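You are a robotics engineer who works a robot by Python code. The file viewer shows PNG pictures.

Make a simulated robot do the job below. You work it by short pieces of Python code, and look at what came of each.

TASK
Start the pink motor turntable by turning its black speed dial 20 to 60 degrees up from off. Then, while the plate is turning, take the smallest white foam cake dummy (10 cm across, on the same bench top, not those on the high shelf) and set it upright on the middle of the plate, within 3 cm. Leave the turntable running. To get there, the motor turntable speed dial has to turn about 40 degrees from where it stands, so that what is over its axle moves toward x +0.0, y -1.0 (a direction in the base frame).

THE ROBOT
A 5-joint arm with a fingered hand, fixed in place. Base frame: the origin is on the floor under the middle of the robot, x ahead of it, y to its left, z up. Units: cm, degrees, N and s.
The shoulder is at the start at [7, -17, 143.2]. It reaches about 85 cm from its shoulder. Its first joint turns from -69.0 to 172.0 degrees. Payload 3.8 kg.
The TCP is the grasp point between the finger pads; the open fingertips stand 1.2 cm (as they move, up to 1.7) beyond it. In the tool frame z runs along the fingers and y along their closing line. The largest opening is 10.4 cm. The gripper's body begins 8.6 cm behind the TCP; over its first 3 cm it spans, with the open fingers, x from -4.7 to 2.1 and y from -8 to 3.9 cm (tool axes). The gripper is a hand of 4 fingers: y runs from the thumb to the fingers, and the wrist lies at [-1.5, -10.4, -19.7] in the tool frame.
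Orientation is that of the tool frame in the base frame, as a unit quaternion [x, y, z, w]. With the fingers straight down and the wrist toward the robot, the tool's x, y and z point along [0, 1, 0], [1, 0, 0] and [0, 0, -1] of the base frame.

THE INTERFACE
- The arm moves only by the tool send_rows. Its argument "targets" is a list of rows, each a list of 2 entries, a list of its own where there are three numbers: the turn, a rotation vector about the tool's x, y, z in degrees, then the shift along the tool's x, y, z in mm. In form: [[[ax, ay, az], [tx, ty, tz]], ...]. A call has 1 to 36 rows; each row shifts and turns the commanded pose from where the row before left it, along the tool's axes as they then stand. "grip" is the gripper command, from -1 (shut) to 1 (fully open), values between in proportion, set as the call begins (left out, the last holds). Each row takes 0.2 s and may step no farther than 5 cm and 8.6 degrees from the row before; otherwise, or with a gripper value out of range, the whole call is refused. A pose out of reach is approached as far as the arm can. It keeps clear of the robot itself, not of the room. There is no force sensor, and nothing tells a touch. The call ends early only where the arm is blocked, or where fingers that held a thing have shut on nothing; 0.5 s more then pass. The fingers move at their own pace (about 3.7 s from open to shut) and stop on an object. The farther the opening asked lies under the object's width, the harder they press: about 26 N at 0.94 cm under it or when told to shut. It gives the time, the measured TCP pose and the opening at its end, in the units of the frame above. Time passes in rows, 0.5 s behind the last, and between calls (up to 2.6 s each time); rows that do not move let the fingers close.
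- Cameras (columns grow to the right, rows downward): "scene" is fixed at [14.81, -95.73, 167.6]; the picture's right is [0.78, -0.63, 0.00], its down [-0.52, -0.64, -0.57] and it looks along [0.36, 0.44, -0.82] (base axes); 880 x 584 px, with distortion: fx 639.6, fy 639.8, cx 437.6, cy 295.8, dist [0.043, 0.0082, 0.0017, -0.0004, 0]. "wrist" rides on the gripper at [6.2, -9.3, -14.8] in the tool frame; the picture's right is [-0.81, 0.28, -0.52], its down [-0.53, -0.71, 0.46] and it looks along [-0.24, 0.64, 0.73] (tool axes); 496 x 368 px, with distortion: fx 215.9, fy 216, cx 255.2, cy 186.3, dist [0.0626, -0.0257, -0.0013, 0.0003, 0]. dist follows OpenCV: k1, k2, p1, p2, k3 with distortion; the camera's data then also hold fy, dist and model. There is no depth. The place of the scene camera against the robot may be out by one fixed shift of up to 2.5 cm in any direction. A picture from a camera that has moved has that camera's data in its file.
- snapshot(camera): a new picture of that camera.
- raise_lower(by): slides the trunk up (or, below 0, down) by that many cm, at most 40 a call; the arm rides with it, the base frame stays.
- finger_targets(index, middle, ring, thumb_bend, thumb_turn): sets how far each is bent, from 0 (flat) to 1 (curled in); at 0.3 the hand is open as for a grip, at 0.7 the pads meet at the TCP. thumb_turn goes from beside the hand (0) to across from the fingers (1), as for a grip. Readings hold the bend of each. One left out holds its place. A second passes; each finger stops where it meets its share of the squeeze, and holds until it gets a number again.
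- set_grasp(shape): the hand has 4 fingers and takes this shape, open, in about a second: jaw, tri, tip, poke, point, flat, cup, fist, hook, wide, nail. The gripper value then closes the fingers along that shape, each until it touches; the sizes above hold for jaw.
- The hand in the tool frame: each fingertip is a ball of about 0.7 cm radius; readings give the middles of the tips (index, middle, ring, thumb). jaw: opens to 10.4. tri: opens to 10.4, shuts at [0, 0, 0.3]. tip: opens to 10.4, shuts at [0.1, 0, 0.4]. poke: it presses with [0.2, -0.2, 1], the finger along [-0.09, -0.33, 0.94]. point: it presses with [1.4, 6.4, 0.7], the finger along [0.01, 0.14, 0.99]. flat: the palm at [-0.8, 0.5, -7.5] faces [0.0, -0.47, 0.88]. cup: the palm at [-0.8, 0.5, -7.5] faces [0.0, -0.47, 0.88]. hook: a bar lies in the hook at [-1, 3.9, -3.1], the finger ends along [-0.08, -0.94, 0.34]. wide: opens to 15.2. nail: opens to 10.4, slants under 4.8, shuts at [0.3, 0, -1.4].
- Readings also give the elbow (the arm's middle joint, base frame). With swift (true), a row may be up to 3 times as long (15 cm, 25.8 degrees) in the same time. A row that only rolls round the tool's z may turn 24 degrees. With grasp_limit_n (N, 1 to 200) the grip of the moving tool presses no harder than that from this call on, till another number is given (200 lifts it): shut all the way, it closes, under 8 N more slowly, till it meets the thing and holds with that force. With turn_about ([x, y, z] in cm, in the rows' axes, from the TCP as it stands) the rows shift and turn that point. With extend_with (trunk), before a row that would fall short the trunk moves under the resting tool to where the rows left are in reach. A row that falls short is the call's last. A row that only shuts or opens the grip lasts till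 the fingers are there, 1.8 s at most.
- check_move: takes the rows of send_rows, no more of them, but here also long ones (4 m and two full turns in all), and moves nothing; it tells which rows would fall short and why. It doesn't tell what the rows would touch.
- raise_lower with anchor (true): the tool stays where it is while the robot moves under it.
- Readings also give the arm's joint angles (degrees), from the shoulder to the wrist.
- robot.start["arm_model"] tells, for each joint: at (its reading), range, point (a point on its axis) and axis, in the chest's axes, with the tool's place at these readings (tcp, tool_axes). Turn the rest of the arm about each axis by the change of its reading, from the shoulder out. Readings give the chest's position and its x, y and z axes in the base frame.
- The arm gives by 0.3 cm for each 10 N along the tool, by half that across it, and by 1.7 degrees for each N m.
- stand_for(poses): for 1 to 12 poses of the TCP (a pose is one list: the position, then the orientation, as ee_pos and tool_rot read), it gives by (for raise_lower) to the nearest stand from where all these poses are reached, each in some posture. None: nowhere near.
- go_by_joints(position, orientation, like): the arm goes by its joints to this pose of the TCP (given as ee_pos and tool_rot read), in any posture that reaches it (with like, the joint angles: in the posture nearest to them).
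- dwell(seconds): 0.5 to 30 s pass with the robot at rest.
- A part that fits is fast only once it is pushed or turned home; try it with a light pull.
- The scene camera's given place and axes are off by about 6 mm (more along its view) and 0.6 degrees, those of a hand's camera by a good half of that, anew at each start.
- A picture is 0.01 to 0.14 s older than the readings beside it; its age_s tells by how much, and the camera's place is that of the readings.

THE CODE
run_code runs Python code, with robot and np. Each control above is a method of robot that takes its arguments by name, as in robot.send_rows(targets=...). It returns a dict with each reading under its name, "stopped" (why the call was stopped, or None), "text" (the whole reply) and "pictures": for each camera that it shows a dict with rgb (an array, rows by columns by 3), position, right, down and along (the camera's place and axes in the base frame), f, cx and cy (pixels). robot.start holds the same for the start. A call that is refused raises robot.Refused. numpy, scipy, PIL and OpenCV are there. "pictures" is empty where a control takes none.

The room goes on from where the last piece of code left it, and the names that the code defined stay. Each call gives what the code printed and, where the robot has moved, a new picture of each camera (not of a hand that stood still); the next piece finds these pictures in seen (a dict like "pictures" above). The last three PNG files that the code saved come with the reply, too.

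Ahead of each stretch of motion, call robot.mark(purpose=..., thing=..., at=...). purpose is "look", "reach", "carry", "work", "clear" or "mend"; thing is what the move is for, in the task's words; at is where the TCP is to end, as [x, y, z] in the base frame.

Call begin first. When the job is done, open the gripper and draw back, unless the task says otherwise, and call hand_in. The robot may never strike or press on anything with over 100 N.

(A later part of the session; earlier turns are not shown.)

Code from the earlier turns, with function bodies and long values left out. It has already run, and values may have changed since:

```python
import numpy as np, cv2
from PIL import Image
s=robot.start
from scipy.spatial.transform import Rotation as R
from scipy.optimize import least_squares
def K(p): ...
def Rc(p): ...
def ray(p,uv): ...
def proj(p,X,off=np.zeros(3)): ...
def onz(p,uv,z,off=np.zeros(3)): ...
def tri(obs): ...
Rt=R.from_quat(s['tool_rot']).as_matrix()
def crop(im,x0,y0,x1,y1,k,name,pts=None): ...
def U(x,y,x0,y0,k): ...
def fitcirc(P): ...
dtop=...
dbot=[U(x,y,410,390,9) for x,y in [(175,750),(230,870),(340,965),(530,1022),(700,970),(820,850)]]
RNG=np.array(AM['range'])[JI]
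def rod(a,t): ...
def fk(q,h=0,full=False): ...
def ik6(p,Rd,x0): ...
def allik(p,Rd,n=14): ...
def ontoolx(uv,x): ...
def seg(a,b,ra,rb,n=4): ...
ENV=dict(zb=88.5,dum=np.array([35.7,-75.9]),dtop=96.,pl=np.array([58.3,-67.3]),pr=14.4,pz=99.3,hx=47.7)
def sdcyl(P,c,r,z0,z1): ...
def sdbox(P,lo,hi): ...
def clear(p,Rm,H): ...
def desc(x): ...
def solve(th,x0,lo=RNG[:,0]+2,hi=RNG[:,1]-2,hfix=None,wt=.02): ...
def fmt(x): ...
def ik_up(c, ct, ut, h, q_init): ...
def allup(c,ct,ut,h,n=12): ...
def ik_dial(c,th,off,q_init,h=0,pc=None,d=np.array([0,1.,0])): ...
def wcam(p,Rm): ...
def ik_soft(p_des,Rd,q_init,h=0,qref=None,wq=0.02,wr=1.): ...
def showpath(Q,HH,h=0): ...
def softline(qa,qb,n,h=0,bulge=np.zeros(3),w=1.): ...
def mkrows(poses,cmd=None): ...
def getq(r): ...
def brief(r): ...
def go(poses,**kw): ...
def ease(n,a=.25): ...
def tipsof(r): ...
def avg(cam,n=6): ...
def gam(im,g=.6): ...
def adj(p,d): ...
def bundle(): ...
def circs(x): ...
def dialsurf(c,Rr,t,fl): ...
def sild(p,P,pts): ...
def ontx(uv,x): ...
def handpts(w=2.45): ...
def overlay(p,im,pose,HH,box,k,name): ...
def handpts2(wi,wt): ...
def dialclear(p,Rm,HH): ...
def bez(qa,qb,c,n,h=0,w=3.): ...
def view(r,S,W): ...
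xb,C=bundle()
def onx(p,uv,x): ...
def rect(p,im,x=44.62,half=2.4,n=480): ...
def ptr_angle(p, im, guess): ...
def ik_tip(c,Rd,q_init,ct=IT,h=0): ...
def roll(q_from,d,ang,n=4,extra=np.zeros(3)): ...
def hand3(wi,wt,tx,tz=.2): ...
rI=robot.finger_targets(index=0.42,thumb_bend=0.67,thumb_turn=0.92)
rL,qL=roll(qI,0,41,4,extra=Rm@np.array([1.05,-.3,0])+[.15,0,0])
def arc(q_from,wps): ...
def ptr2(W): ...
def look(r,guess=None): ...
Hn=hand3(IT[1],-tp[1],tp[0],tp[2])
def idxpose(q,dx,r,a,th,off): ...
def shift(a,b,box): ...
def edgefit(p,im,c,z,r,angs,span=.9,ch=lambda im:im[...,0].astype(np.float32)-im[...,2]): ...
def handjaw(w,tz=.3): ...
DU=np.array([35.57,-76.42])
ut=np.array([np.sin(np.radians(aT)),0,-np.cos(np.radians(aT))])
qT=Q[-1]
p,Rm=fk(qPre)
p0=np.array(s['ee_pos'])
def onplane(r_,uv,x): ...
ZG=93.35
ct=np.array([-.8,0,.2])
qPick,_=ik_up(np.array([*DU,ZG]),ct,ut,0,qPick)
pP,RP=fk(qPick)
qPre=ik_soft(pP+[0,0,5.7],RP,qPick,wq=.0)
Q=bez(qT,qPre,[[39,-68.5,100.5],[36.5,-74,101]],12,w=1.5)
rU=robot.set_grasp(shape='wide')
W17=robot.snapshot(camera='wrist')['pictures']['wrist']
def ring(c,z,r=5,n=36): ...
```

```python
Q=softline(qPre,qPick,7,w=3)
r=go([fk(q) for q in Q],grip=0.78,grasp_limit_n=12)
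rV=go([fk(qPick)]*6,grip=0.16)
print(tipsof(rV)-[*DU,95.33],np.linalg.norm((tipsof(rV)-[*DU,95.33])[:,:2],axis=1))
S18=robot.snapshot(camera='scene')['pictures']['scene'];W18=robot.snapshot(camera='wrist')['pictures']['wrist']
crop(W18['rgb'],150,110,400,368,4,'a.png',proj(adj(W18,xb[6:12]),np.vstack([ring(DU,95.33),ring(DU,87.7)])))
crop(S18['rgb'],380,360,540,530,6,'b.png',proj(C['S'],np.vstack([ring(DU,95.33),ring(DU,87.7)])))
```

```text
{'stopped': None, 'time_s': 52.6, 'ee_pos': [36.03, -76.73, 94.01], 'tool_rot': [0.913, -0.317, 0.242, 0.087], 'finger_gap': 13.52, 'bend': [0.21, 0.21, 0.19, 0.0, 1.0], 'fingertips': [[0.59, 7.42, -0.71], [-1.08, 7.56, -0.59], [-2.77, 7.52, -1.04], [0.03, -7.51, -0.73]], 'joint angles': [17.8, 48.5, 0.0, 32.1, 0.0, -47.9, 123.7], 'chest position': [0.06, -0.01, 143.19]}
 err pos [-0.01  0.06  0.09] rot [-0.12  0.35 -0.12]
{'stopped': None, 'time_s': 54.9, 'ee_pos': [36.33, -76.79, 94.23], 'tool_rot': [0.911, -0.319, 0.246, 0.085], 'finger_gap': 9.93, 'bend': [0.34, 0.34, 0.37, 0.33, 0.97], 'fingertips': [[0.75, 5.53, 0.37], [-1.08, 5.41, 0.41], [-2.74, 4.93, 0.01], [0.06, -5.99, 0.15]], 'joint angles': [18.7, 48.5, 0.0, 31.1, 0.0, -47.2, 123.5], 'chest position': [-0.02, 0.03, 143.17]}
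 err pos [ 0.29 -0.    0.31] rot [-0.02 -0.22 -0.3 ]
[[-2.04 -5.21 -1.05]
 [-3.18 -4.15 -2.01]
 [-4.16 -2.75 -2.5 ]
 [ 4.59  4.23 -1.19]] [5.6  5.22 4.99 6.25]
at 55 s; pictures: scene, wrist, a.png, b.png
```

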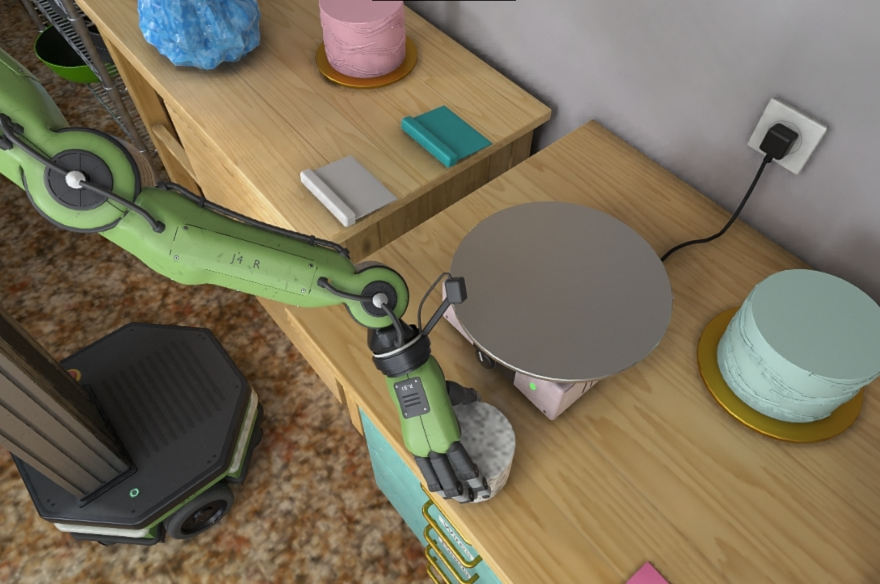

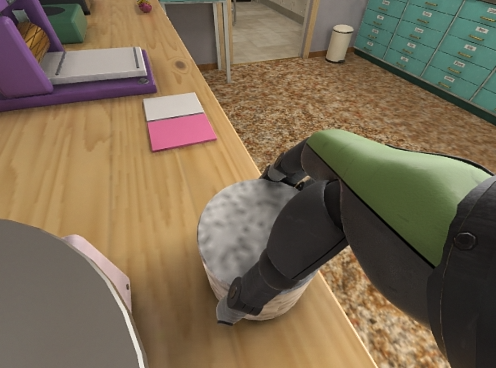

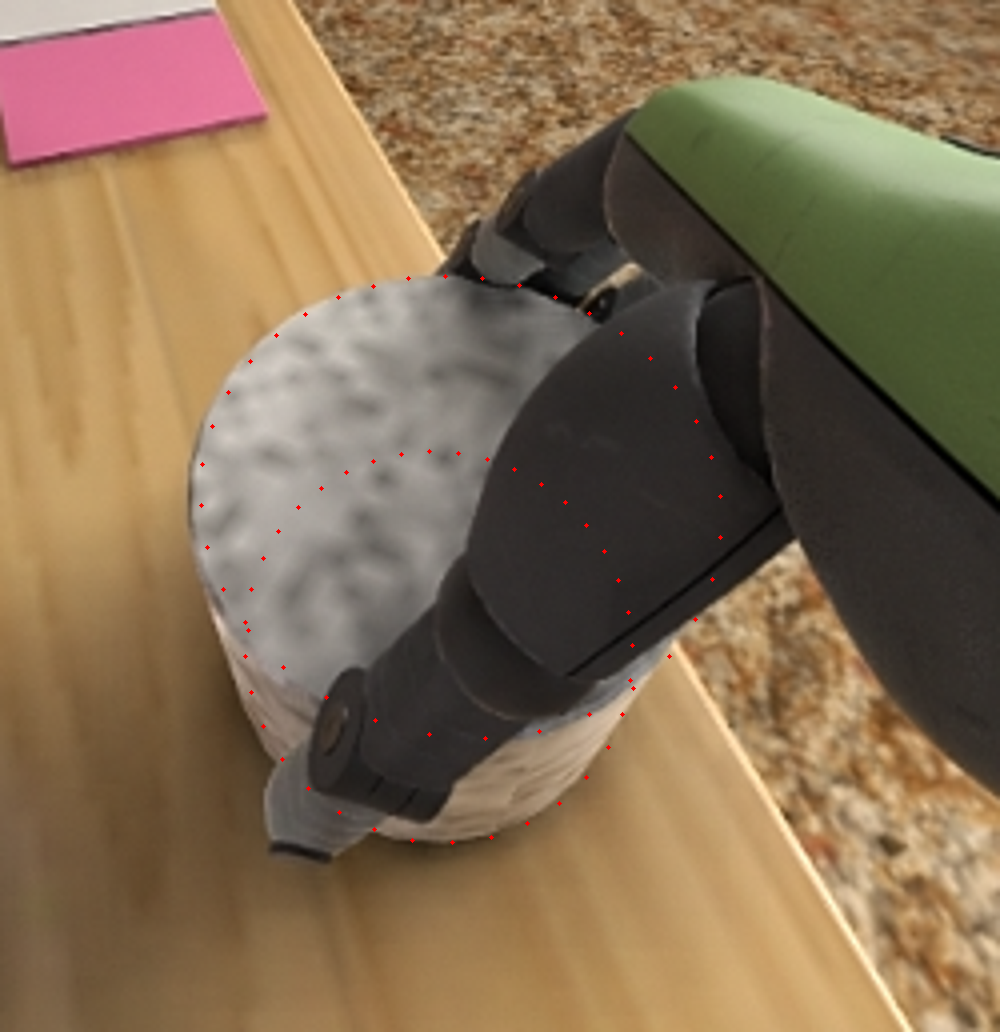

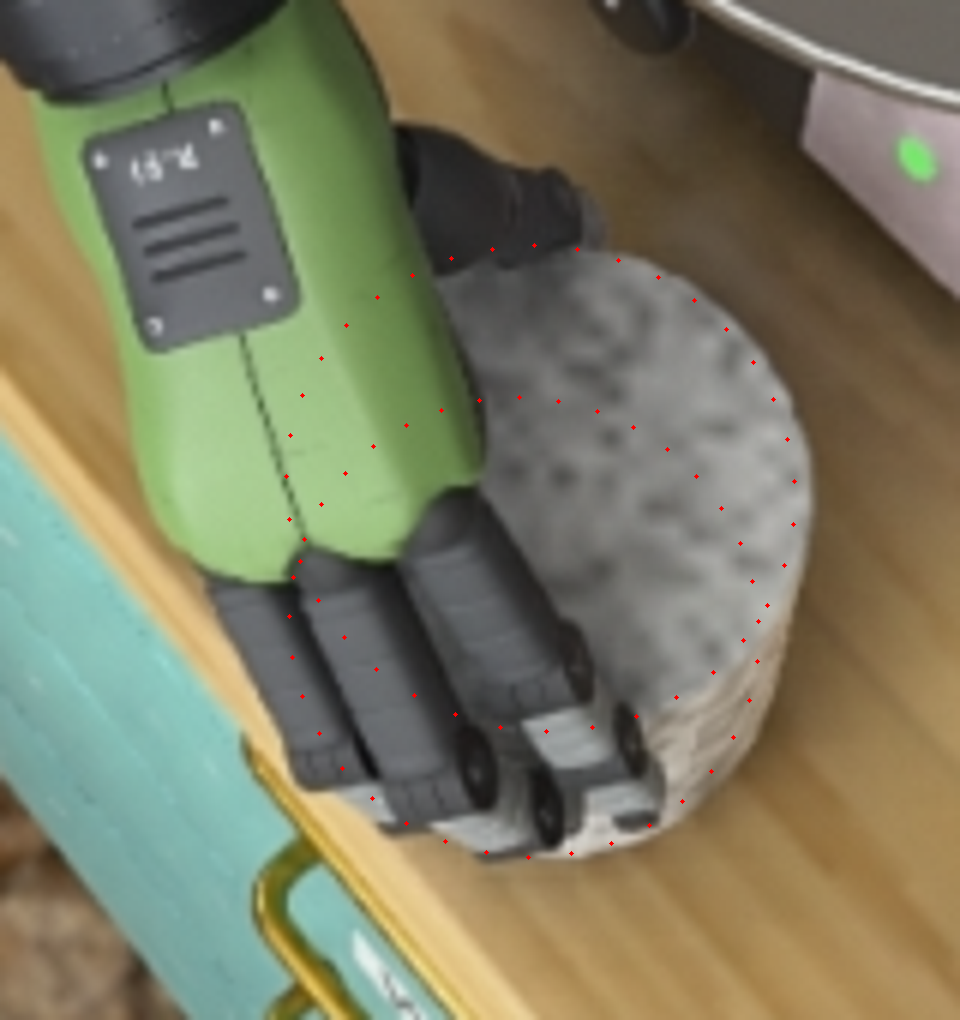

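```python
def ik_carry(c,q_init,qref,ct,ut,wq=.06,wu=25):
    def f(q):
        p,Rm=fk(q);return np.r_[10*(p+Rm@ct-c),wu*(Rm@ut-[0,0,1]),wq*(q-qref)]
    return least_squares(f,q_init,bounds=(RNG[:,0]+1,RNG[:,1]-1)).x
PL=np.array([58.2,-68.35])
Q=[];q=qPick
for t in ease(6):
    q=ik_carry(np.array([DU[0]+.3*t,DU[1],ZG+4*t]),q,qPick,ct,ut);Q.append(q)
print(q,fk(q)[1]@ut)
robot.mark(purpose='carry',thing='smallest white foam cake dummy',at=[58.6,-68.3,105.2])
rW=go([fk(q) for q in Q]);qW=Q[-1]
S19=robot.snapshot(camera='scene')['pictures']['scene'];W19=robot.snapshot(camera='wrist')['pictures']['wrist']
print('in-hand shift px',shift(W18['rgb'],W19['rgb'],(208,195,262,262)))
crop(W19['rgb'],150,110,400,368,4,'a.png',proj(adj(W18,xb[6:12]),np.vstack([ring(DU,95.33),ring(DU,87.7)])))
crop(S19['rgb'],380,350,540,520,6,'b.png')
```

```text
[ 20.34  49.98  37.53 -62.19 128.41] [ 0. -0.  1.]
{'stopped': None, 'time_s': 56.6, 'ee_pos': [36.35, -76.81, 98.06], 'tool_rot': [0.881, -0.397, 0.233, 0.107], 'finger_gap': 9.28, 'bend': [0.34, 0.35, 0.38, 0.34, 0.97], 'fingertips': [[0.54, 5.42, 0.39], [-1.07, 5.27, 0.41], [-2.71, 4.88, 0.06], [-0.04, -5.97, 0.1]], 'joint angles': [19.9, 50.0, 0.0, 38.4, 0.0, -62.9, 128.7], 'chest position': [0.04, -0.16, 143.12]}
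 err pos [0.08 0.06 0.14] rot [-0.07  0.16 -0.07]
in-hand shift px [0.71 1.93]
at 57 s; pictures: scene, wrist, a.png, b.png
```

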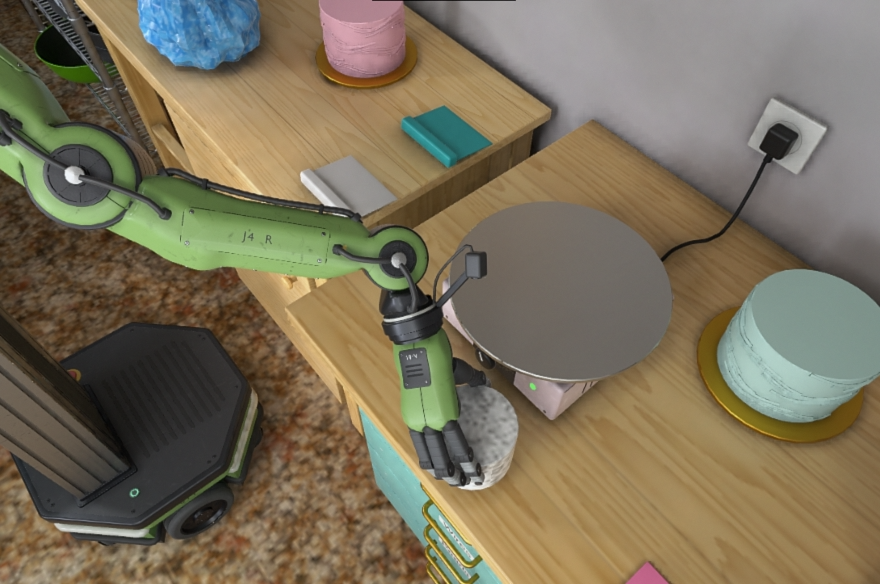

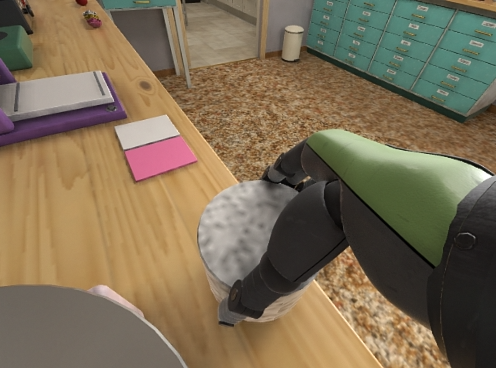

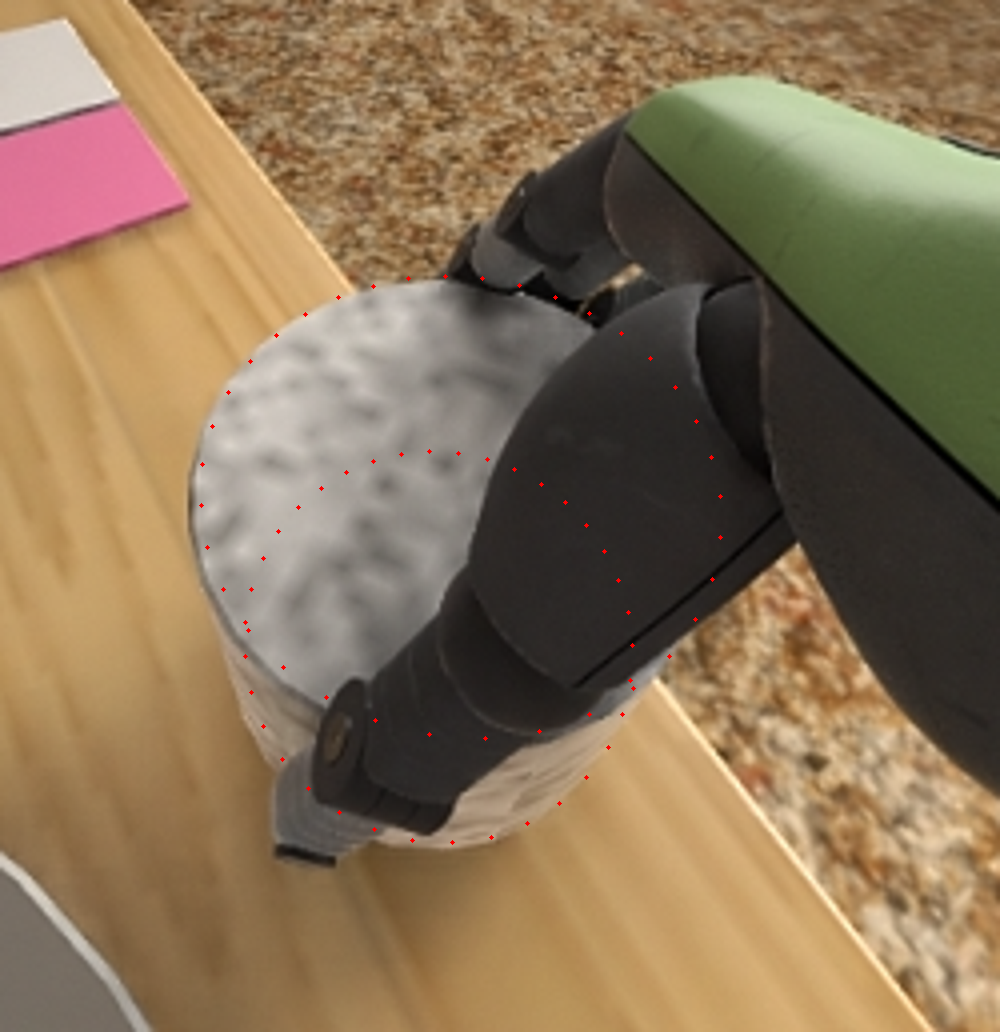

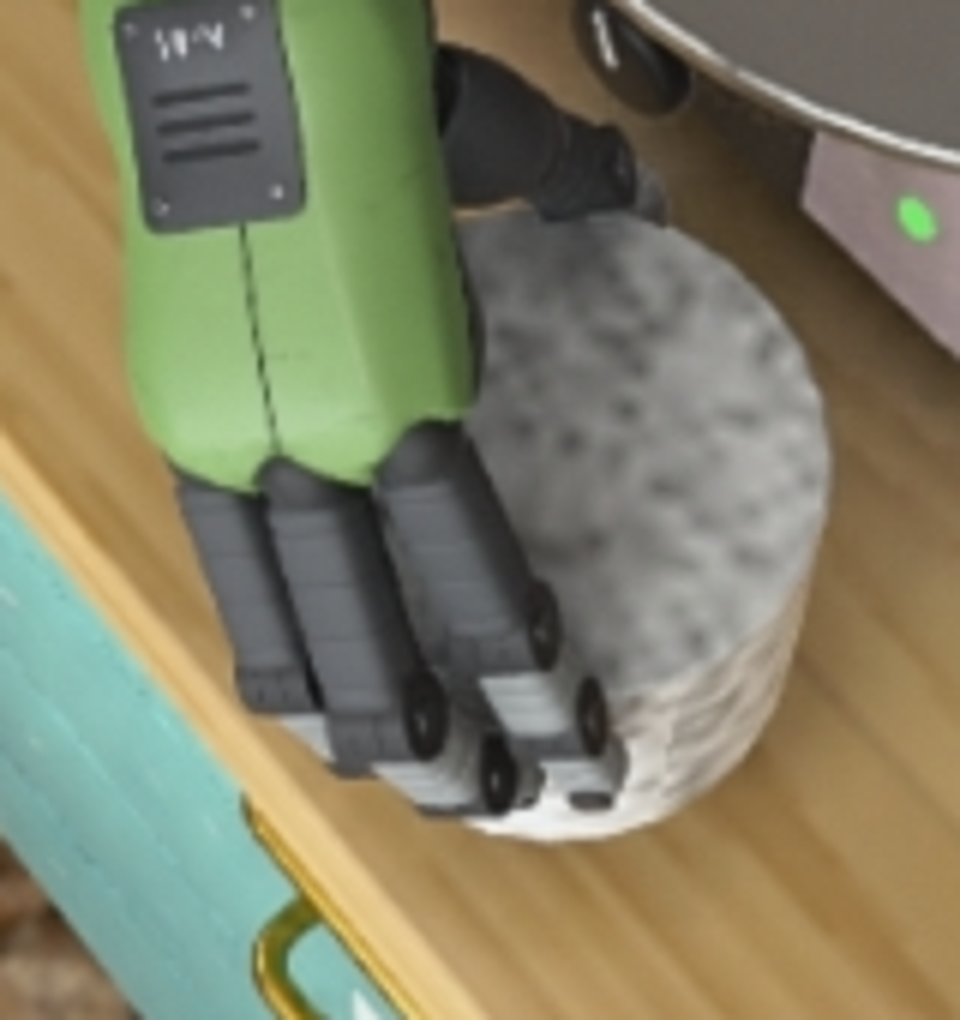

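```python
RV=R.from_quat(rV['tool_rot']).as_matrix();ct2=RV.T@(np.array([35.85,-76.6,ZG])-rV['ee_pos'])+[0,-.12,0];ut2=RV.T@[0,0,1];print(ct2,ut2)
ZP=ZG+98.68-87.7
qPl,e=ik_up(np.array([*PL,ZP+1.5]),ct2,ut2,0,np.array([46,41,26,-41,83.]));print(qPl,e,ik_up(np.array([*PL,ZP-.3]),ct2,ut2,0,qPl))
from math import comb
p,Rm=fk(qW);B=[p+Rm@ct2,np.array([35.5,-76.4,110.5]),np.array([37,-75.5,108.5]),np.array([56,-69,109.5]),np.array([*PL,ZP+1.5])]
tt=np.linspace(0,1,400);curve=sum(comb(4,i)*(tt**i*(1-tt)**(4-i))[:,None]*B[i] for i in range(5));sl=np.r_[0,np.cumsum(np.linalg.norm(np.diff(curve,axis=0),axis=1))];sl/=sl[-1]
RB=(ring((35.85,-76.6),87.7)-rV['ee_pos'])@RV
Q=[];q=qW
for t in ease(22,.18):
    c=np.array([np.interp(t,sl,curve[:,k]) for k in range(3)]);q=ik_carry(c,q,qW+(qPl-qW)*t,ct2,ut2,wq=.13);Q.append(q);pp,RR=fk(q)
    print(q.round(0),c.round(1),'tilt',round(np.degrees(np.arccos(min(1,(RR@ut2)[2]))),1),'yaw',round(np.degrees(np.arctan2(RR[1,1],RR[0,1]))),clear(pp,RR,handjaw(6))[2].round(1),sdcyl(pp+RB@RR.T,PL,14.6,87,98.7).min().round(1))
rows=mkrows([fk(q) for q in Q]);print(max(np.linalg.norm(r[0]) for r in rows))
# what lies above the plate: the space the hand will take, as the scene camera sees it
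pp,RR,J=fk(qPl,0,True);print(J,pp+RR@[6.4,-10,-15.6],proj(C['S'],[J[3]+[0,0,12],pp+RR@[6.4,-10,-15.6]+[2,0,12]]))
```

```text
[-0.87  0.03  0.51] [ 0.5  -0.   -0.86]
[ 42.94  42.23  35.74 -49.83  87.07] 7.581378920313077e-14 (array([ 44.11,  41.52,  30.36, -44.53,  85.35]), np.float64(1.204067933633617e-12))
[ 20.  50.  38. -63. 129.] [ 35.9 -76.5  97.2] tilt 0.2 yaw -139 2.7 4.3
[ 21.  50.  38. -65. 129.] [ 35.9 -76.5  97.8] tilt 0.4 yaw -141 2.6 4.3
[ 22.  51.  39. -69. 130.] [ 35.9 -76.5  99.1] tilt 0.7 yaw -143 2.7 4.3
[ 24.  52.  41. -73. 130.] [ 35.9 -76.4 100.8] tilt 1.2 yaw -146 3.4 4.3
[ 25.  52.  42. -78. 130.] [ 36.  -76.3 102.6] tilt 1.7 yaw -149 4.6 4.2
[ 27.  53.  44. -81. 130.] [ 36.4 -76.2 104.4] tilt 2.1 yaw -150 6.0 3.8
[ 28.  53.  46. -84. 128.] [ 37.1 -75.8 106. ] tilt 2.4 yaw -150 7.2 3.3
[ 28.  53.  48. -86. 126.] [ 38.4 -75.3 107.1] tilt 2.6 yaw -148 8.2 3.1
[ 29.  53.  50. -85. 124.] [ 39.9 -74.7 107.8] tilt 2.7 yaw -144 8.9 3.4
[ 29.  53.  51. -84. 121.] [ 41.6 -74.1 108.2] tilt 2.7 yaw -140 9.3 3.7
[ 30.  52.  52. -83. 118.] [ 43.2 -73.5 108.4] tilt 2.7 yaw -136 9.6 3.8
[ 30.  51.  53. -80. 115.] [ 44.9 -72.9 108.5] tilt 2.7 yaw -131 9.6 3.9
[ 31.  50.  53. -78. 112.] [ 46.6 -72.3 108.5] tilt 2.6 yaw -127 9.4 3.9
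[ 32.  49.  53. -75. 108.] [ 48.3 -71.7 108.4] tilt 2.5 yaw -123 8.8 3.9
[ 33.  48.  52. -72. 105.] [ 50.  -71.1 108.3] tilt 2.3 yaw -118 8.4 3.8
[ 35.  47.  50. -69. 101.] [ 51.7 -70.5 108.1] tilt 2.0 yaw -114 8.2 3.6
[ 36.  46.  48. -65.  98.] [ 53.4 -70.  107.9] tilt 1.7 yaw -110 8.0 3.4
[ 38.  45.  45. -61.  94.] [ 55.  -69.4 107.5] tilt 1.3 yaw -106 7.6 3.0
[ 40.  44.  41. -57.  91.] [ 56.6 -68.9 107. ] tilt 0.9 yaw -102 7.1 2.5
[ 42.  43.  38. -53.  88.] [ 57.7 -68.5 106.4] tilt 0.4 yaw -100 6.5 2.0
[ 43.  42.  36. -50.  87.] [ 58.1 -68.4 106. ] tilt 0.1 yaw -99 6.1 1.6
[ 43.  42.  36. -50.  87.] [ 58.2 -68.4 105.8] tilt 0.0 yaw -98 5.9 1.5
4.461711106739207
[[  6.96 -10.1  143.18]
 [  6.96 -17.01 143.18]
 [ 26.25 -39.83 126.79]
 [ 49.09 -56.47 123.02]
 [ 50.81 -60.06 119.22]] [ 57.84 -58.2  123.43] [[456.55   8.1 ]
 [557.21 -30.46]]
at 57 s; pictures: none, as the robot has not moved
```

```python
chk=robot.check_move(targets=rows)['text'];print(chk);assert chk.startswith('every')
robot.mark(purpose='carry',thing='smallest white foam cake dummy',at=(fk(qPl)[0]-[0,0,1.4]).round(1).tolist())
rX=go([fk(q) for q in Q]);qX=Q[-1]
S20=robot.snapshot(camera='scene')['pictures']['scene'];W20=robot.snapshot(camera='wrist')['pictures']['wrist']
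print('in-hand shift px',shift(W18['rgb'],W20['rgb'],(208,195,262,262)))
RT=(ring((35.85,-76.6),95.33)-rV['ee_pos'])@RV
def held(r): return np.array(r['ee_pos'])+(np.vstack([RB,RT])+[0,-.12,0])@R.from_quat(r['tool_rot']).as_matrix().T
print(held(rX)[:36].mean(0),held(rX)[:36,2].min())
crop(W20['rgb'],100,90,400,368,4,'a.png',proj(adj(W20,xb[6:12]),np.vstack([held(rX),ring(PL,98.68,14.55,72)])))
crop(S20['rgb'],440,170,690,420,5,'b.png',proj(C['S'],held(rX)))
```

```text
every row is in reach
fingertips at the last pose, as now bent (base frame): [[58.7, -73.7, 106.7], [57.3, -73.5, 105.8], [55.6, -72.8, 105.4], [59.6, -62.4, 106.6]]
{'stopped': None, 'time_s': 63.5, 'ee_pos': [58.59, -68.35, 106.82], 'tool_rot': [0.963, -0.07, 0.26, 0.018], 'finger_gap': 9.87, 'bend': [0.35, 0.35, 0.38, 0.28, 0.97], 'fingertips': [[0.62, 5.23, 0.43], [-1.07, 5.27, 0.41], [-2.78, 4.86, 0.11], [-0.05, -6.12, 0.07]], 'joint angles': [42.7, 42.3, 0.0, 36.1, 0.0, -49.9, 87.3], 'chest position': [0.05, -0.16, 143.12]}
 err pos [-0.1   0.04  0.11] rot [-0.02 -0.03  0.  ]
in-hand shift px [0.37 1.95]
[ 58.1  -68.31 100.29] 100.28687433597098
at 63 s; pictures: scene, wrist, a.png, b.png
```

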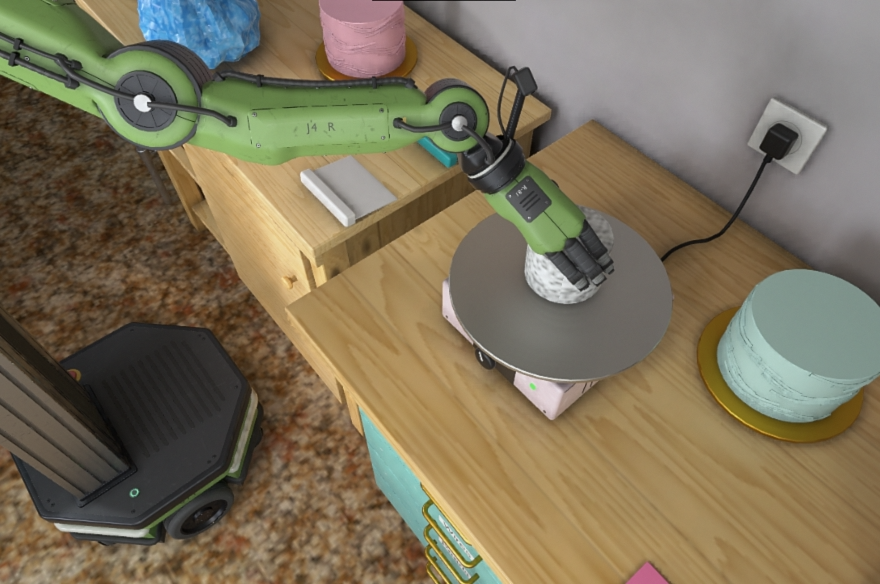

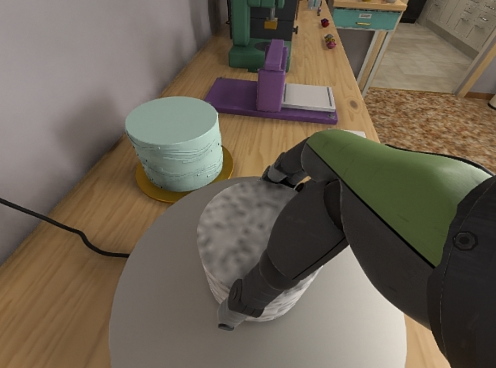

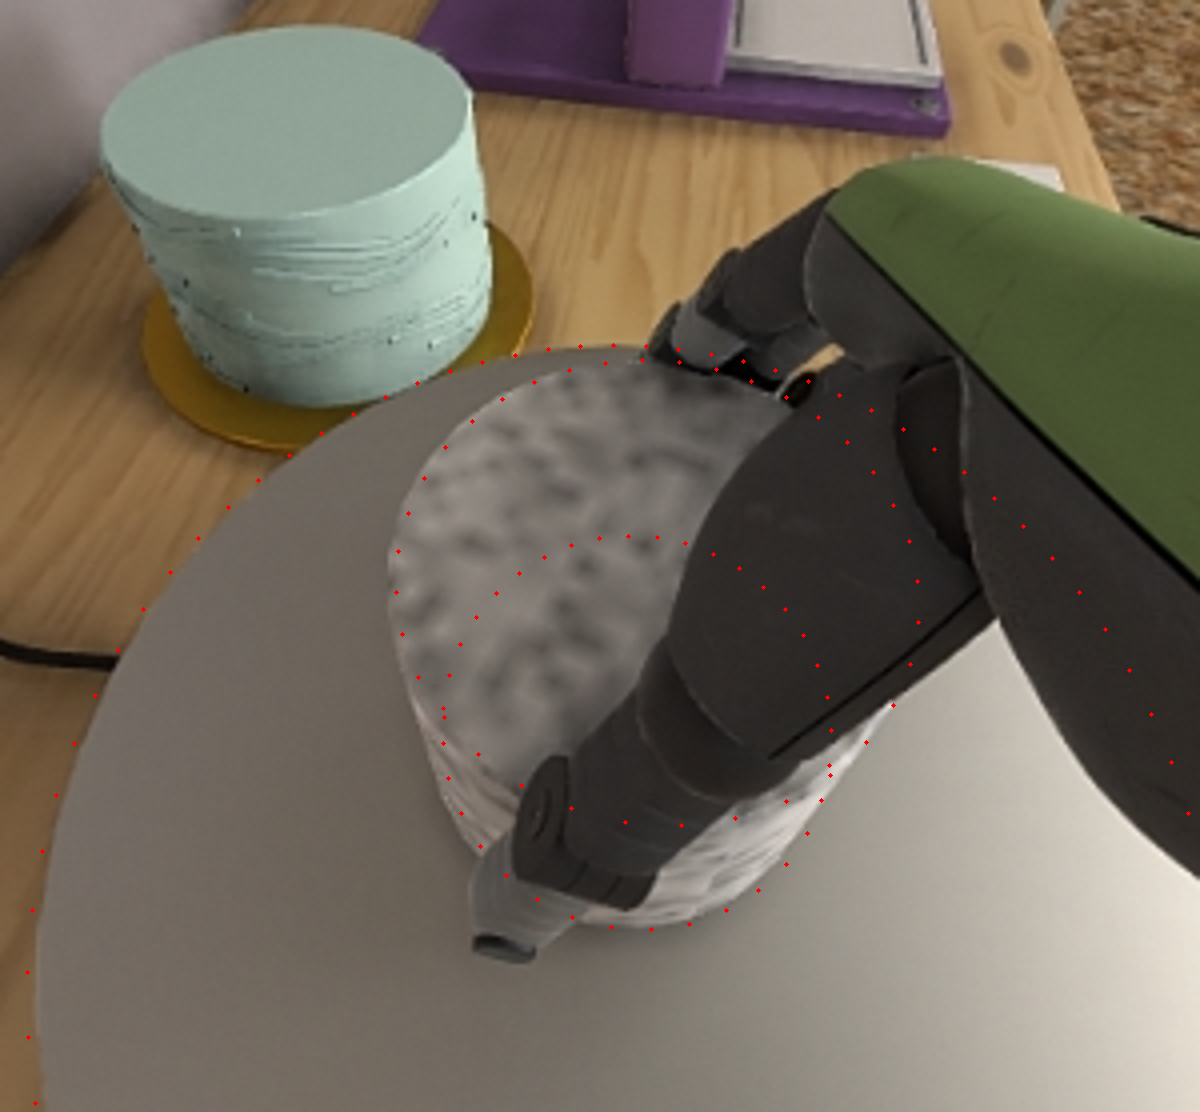

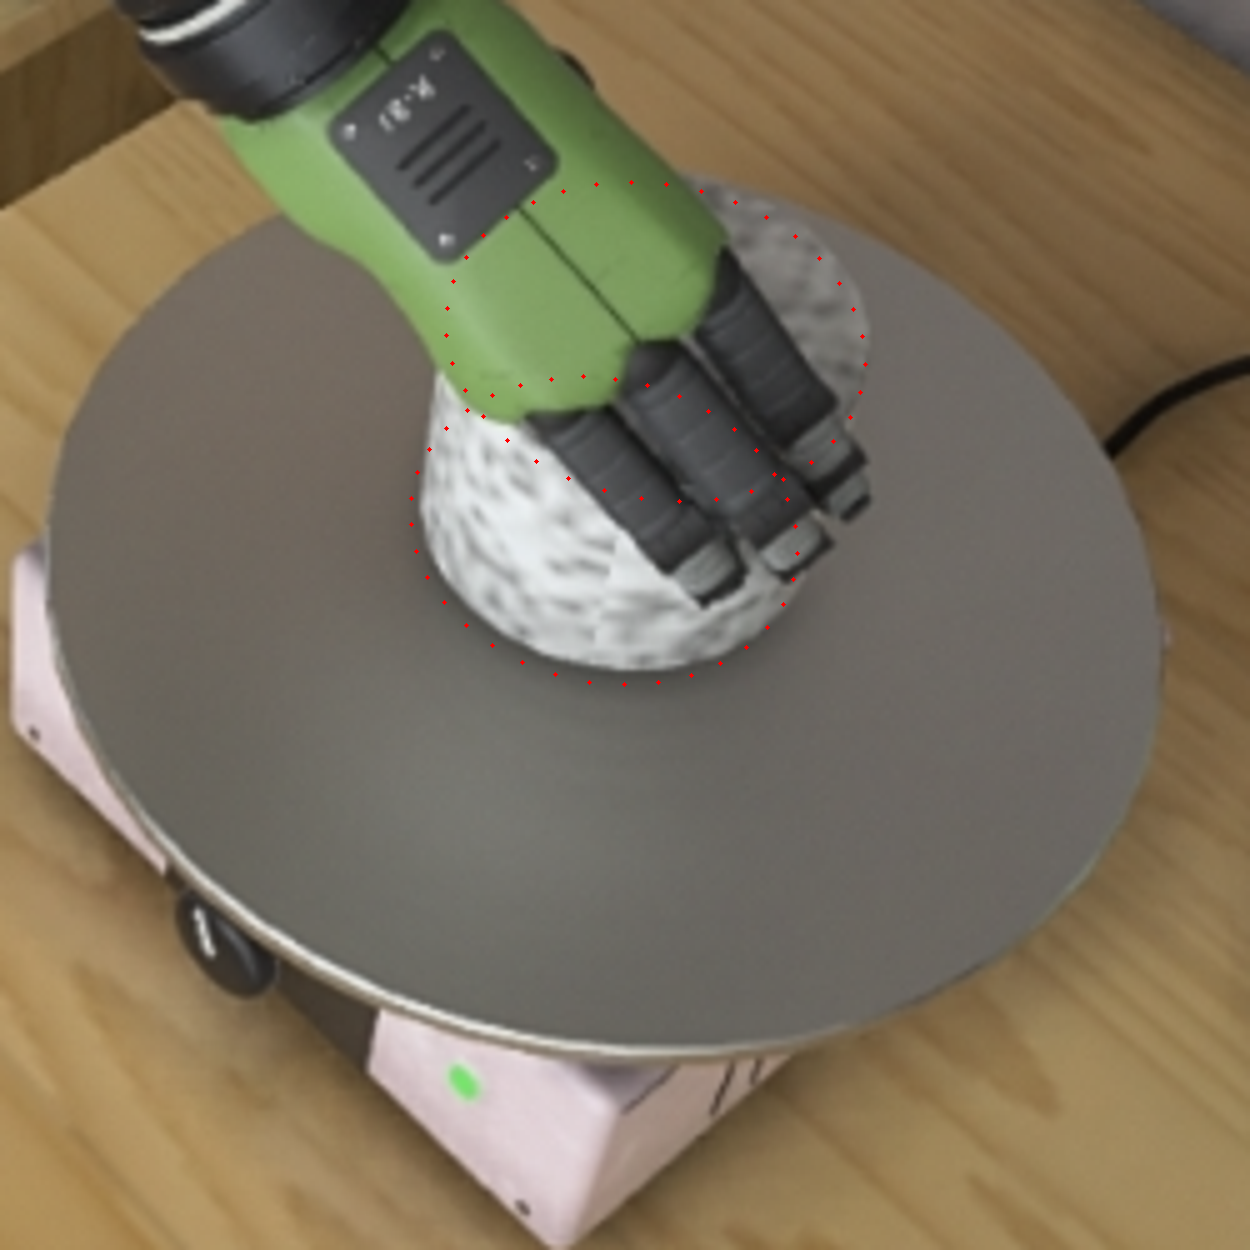

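```python
cw=adj(W20,xb[6:12])
botS=[U(x,y,440,170,5) for x,y in [(420,510),(440,578),(485,622),(550,657),(630,671),(700,662),(760,632)]]
topS=[U(x,y,440,170,5) for x,y in [(745,197),(800,232),(845,280),(868,335)]]
topW=[U(x,y,100,90,4) for x,y in [(620,361),(540,378),(470,420),(415,485),(388,570),(400,660),(440,735),(500,785),(760,392)]]
botW=[U(x,y,100,90,4) for x,y in [(600,924),(650,927),(710,912),(770,868),(815,800)]]
sideS=[U(437,380,440,170,5),U(425,460,440,170,5)];sideW=[U(420,740,100,90,4),U(440,800,100,90,4),U(880,720,100,90,4)]
def rings(x):
    Rm=R.from_rotvec(np.radians([x[3],x[4],0])).as_matrix();return x[:3]+ring((0,0),0,x[6],180)@Rm.T,x[:3]+ring((0,0),x[5],x[6],180)@Rm.T
def f(x):
    b,t=rings(x);b0,t0_=ring(x[7:9],x[9],x[6],180),ring(x[7:9],x[9]+x[5],x[6],180);al=np.vstack([b,t]);o=x[10:13]
    return np.r_[sild(C['S'],b,botS),sild(C['S'],t,topS),sild(cw,t+o,topW),sild(cw,b+o,botW),sild(C['S'],al,sideS),sild(cw,al+o,sideW),sild(C['S'],b0,dbot),sild(C['S'],t0_,dtop),o/.25]
rr=least_squares(f,[58.2,-68.3,100.4,.1,.1,7.6,5,35.57,-76.42,87.7,.01,.01,.01],diff_step=1e-4);print(rr.x,np.abs(rr.fun).max(),rr.fun.std())
```

```text
[ 58.43 -68.29 100.49  -0.64  -1.2    7.45   4.99  35.54 -76.44  87.87
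  -0.06   0.05  -0.01] 1.1553170875670844 0.4152560614411742
at 63 s; pictures: none, as the robot has not moved
```

```python
p,Rm=fk(qX);c0=p+Rm@ct2;Q=[];q=qX
for t in ease(5):
    q,e=ik_up(c0+t*np.array([-.18,-.03,-1.68]),ct2,ut2,0,q);Q.append(q)
qY=Q[-1];pY,RY=fk(qY)
ENV.update(dum=PL,dtop=106.2)
qZ=ik_soft(np.array([46.,-60,118.]),RY,qY,wq=.03)
QZ=bez(qY,qZ,[pY+[0,0,9],pY+[-3,2,13]],15,w=2)
cl=[clear(*fk(q),handjaw(7.6,-.75))[1].round(1) for q in [qY]+QZ];print(qZ,cl)
rz=mkrows([fk(q) for q in QZ],cmd=(pY,RY));print(max(np.linalg.norm(r[0]) for r in rz))
chk=robot.check_move(targets=mkrows([fk(q) for q in Q+QZ]))['text'];print(chk)
assert chk.startswith('every') and min(cl)>.5 and max(np.linalg.norm(r[0]) for r in rz)<8.4
robot.mark(purpose='carry',thing='smallest white foam cake dummy',at=pY.round(1).tolist())
r=go([fk(q) for q in Q])
robot.mark(purpose='clear',thing='smallest white foam cake dummy',at=[46,-60,118])
r=go([fk(qY)]*3,grip=0.85)
assert r['finger_gap']>12.8
rZ=go([fk(q) for q in QZ])
S21=robot.snapshot(camera='scene')['pictures']['scene'];W21=robot.snapshot(camera='wrist')['pictures']['wrist']
crop(S21['rgb'],440,170,690,420,5,'b.png',proj(C['S'],np.vstack([ring(PL,98.68),ring(PL,106.13)])))
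```

```text
[  61.86   46.29   37.2  -113.     56.87] [np.float64(1.2), np.float64(1.3), np.float64(1.7), np.float64(2.3), np.float64(3.5), np.float64(4.9), np.float64(6.1), np.float64(7.3), np.float64(8.2), np.float64(9.0), np.float64(9.6), np.float64(10.1), np.float64(10.7), np.float64(11.6), np.float64(12.1), np.float64(12.2)]
6.281679472879844
every row is in reach
fingertips at the last pose, as now bent (base frame): [[45.0, -64.6, 115.6], [43.4, -64.2, 116.0], [42.0, -63.6, 116.9], [48.0, -54.5, 120.3]]
{'stopped': None, 'time_s': 67.4, 'ee_pos': [58.49, -68.4, 105.1], 'tool_rot': [0.963, -0.06, 0.261, 0.016], 'finger_gap': 10.02, 'bend': [0.34, 0.34, 0.38, 0.34, 0.97], 'fingertips': [[0.74, 5.42, 0.47], [-1.24, 5.28, 0.51], [-2.78, 4.86, 0.11], [-0.01, -6.07, 0.01]], 'joint angles': [43.3, 41.8, 0.0, 31.7, 0.0, -45.4, 86.1], 'chest position': [0.03, -0.11, 143.12]}
 err pos [-0.02  0.01  0.07] rot [-0.11 -0.13  0.05]
{'stopped': None, 'time_s': 69.0, 'ee_pos': [58.5, -68.46, 105.05], 'tool_rot': [0.964, -0.06, 0.26, 0.016], 'finger_gap': 14.08, 'bend': [0.19, 0.2, 0.18, 0.0, 1.0], 'fingertips': [[0.6, 7.66, -0.89], [-1.09, 7.7, -0.81], [-2.74, 7.8, -1.25], [0.02, -7.77, -1.04]], 'joint angles': [43.3, 41.7, 0.0, 31.7, 0.0, -45.4, 86.2], 'chest position': [0.06, -0.16, 143.12]}
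 err pos [-0.01 -0.05  0.02] rot [-0.1   0.01  0.06]
{'stopped': None, 'time_s': 72.7, 'ee_pos': [46.05, -59.97, 118.13], 'tool_rot': [0.962, -0.133, -0.111, -0.21], 'finger_gap': 14.08, 'bend': [0.19, 0.2, 0.18, 0.0, 1.0], 'fingertips': [[0.6, 7.66, -0.89], [-1.09, 7.7, -0.81], [-2.74, 7.8, -1.25], [-0.02, -7.89, -0.99]], 'joint angles': [61.5, 46.3, 0.0, 37.9, 0.0, -113.3, 56.9], 'chest position': [0.06, -0.15, 143.12]}
 err pos [0.03 0.05 0.14] rot [-0.21  0.02  0.06]
at 73 s; pictures: scene, wrist, b.png
```

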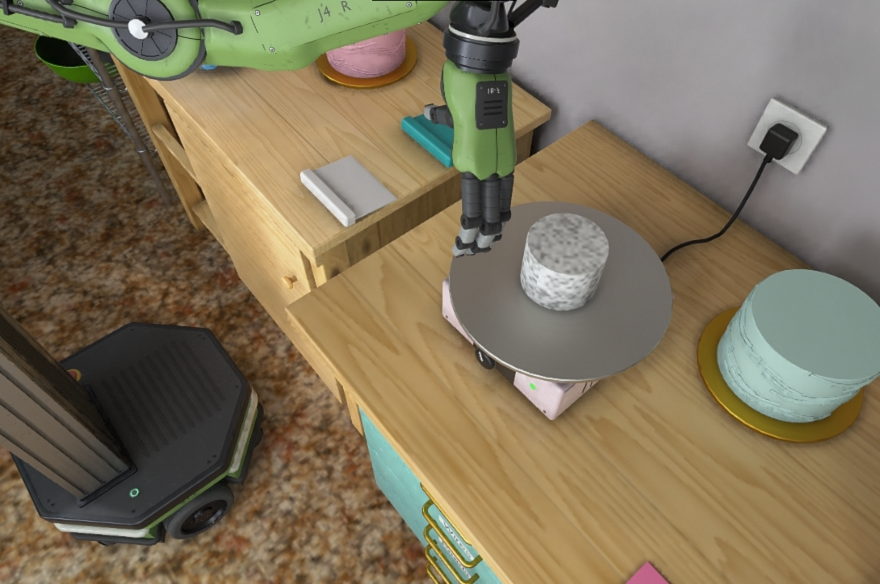

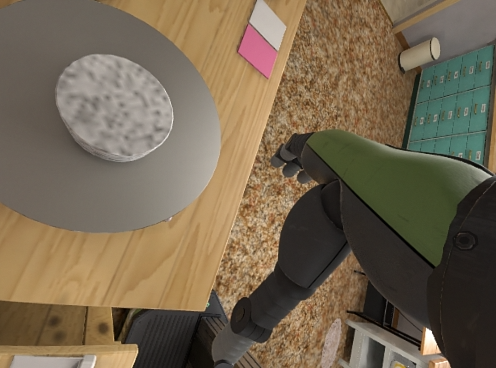

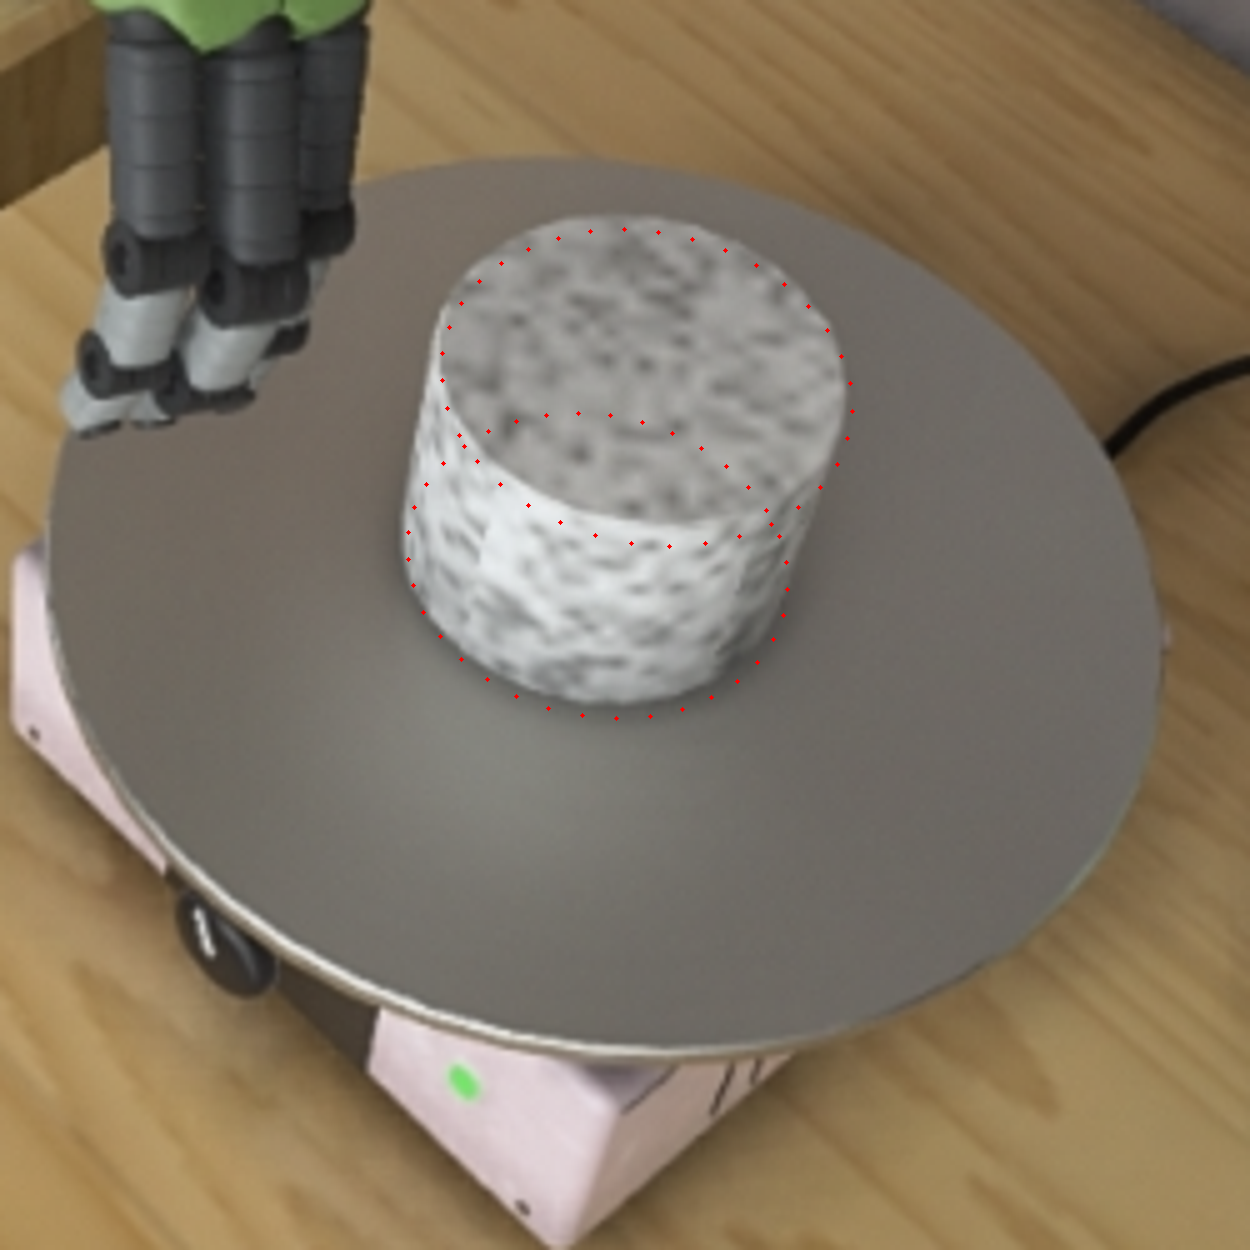

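```python
top=[U(x,y,440,170,5) for x,y in [(620,214),(520,241),(455,295),(438,360),(480,450),(570,505),(680,526),(780,500),(840,430),(828,325),(740,245)]]
c=fitcirc([onz(C['S'],u,106.13) for u in top]);print(c,'offset',np.linalg.norm(c[0]-PL))
Wa=robot.snapshot(camera='wrist')['pictures']['wrist']
r=robot.dwell(seconds=1.0);print(r['time_s'])
Wb=robot.snapshot(camera='wrist')['pictures']['wrist'];Sb=robot.snapshot(camera='scene')['pictures']['scene']
Image.fromarray(np.hstack([W['rgb'][20:200,30:210] for W in (W21,Wa,Wb)])).resize((1620,540),Image.BICUBIC).save('a.png')
print('pointer (off = 30)',ptr_angle(C['S'],Sb['rgb'],69))
crop(Sb['rgb'],440,170,690,420,4,'b.png',proj(C['S'],ring(PL,106.13)))
```

```text
(array([ 58.52, -67.95]), np.float64(4.96), np.float64(0.055)) offset 0.5121903280729031
76.4
pointer (off = 30) (65.7, array([ 44.62, -68.67,  93.25]), array([ 44.62, -68.01,  94.71]))
at 76 s; pictures: scene, wrist, a.png, b.png
```

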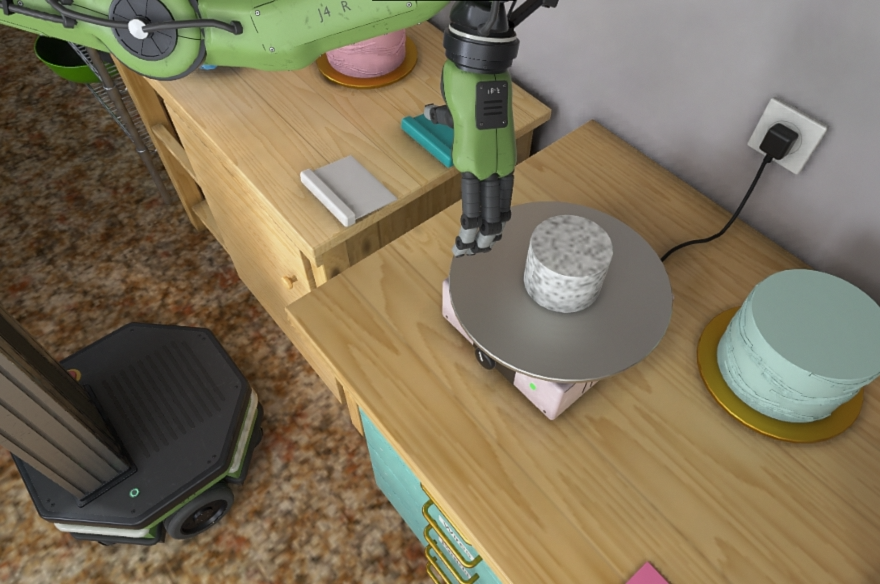

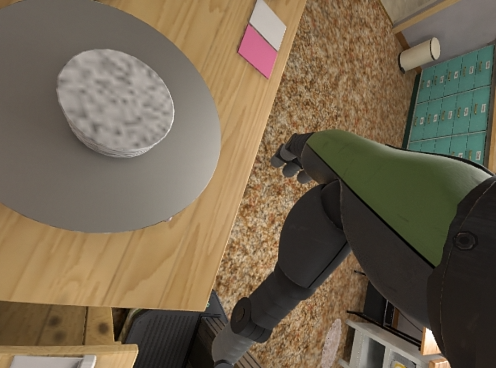

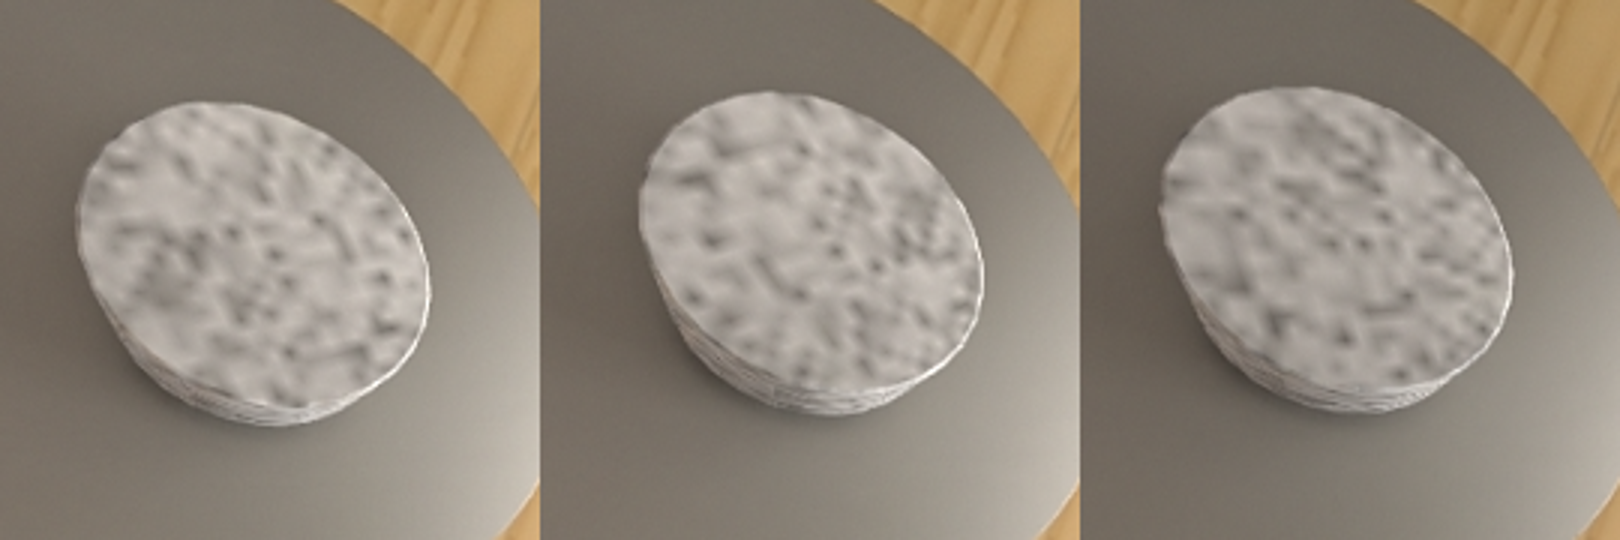

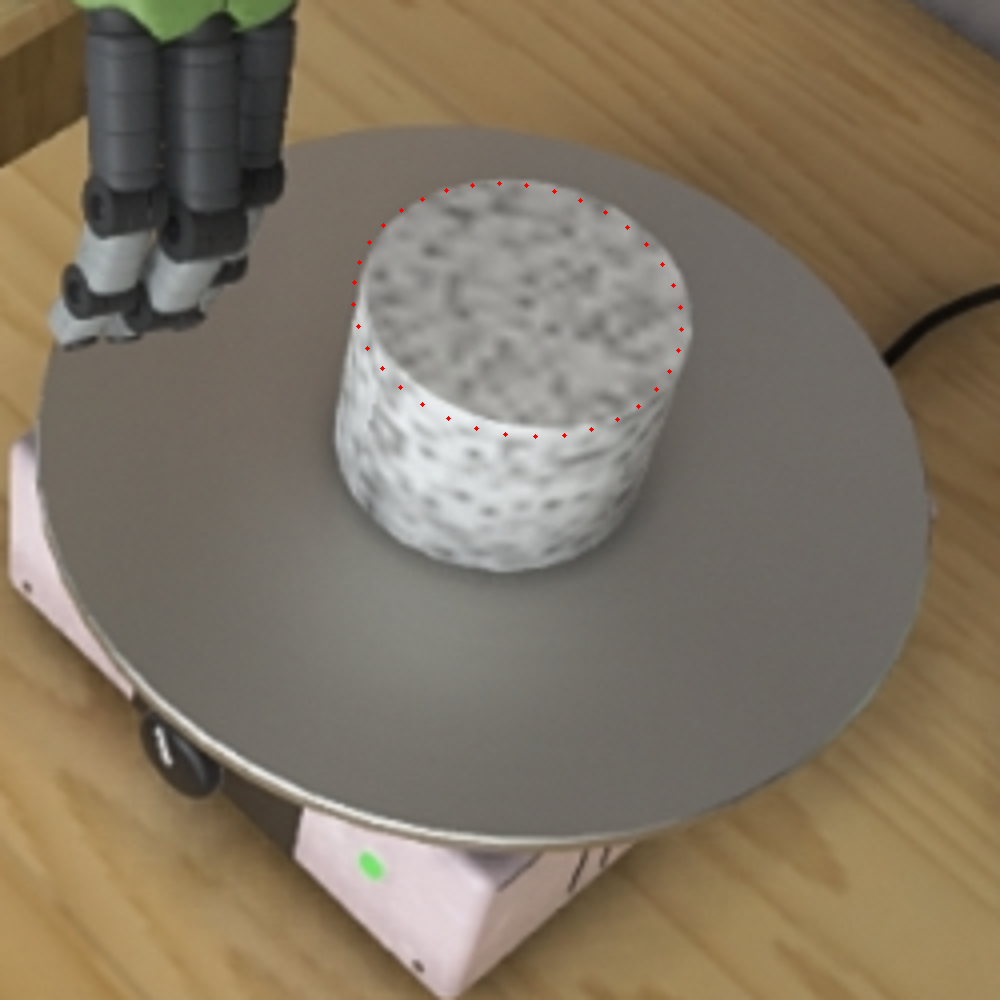

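Request:
hand_in()

```text
Handed in.
```

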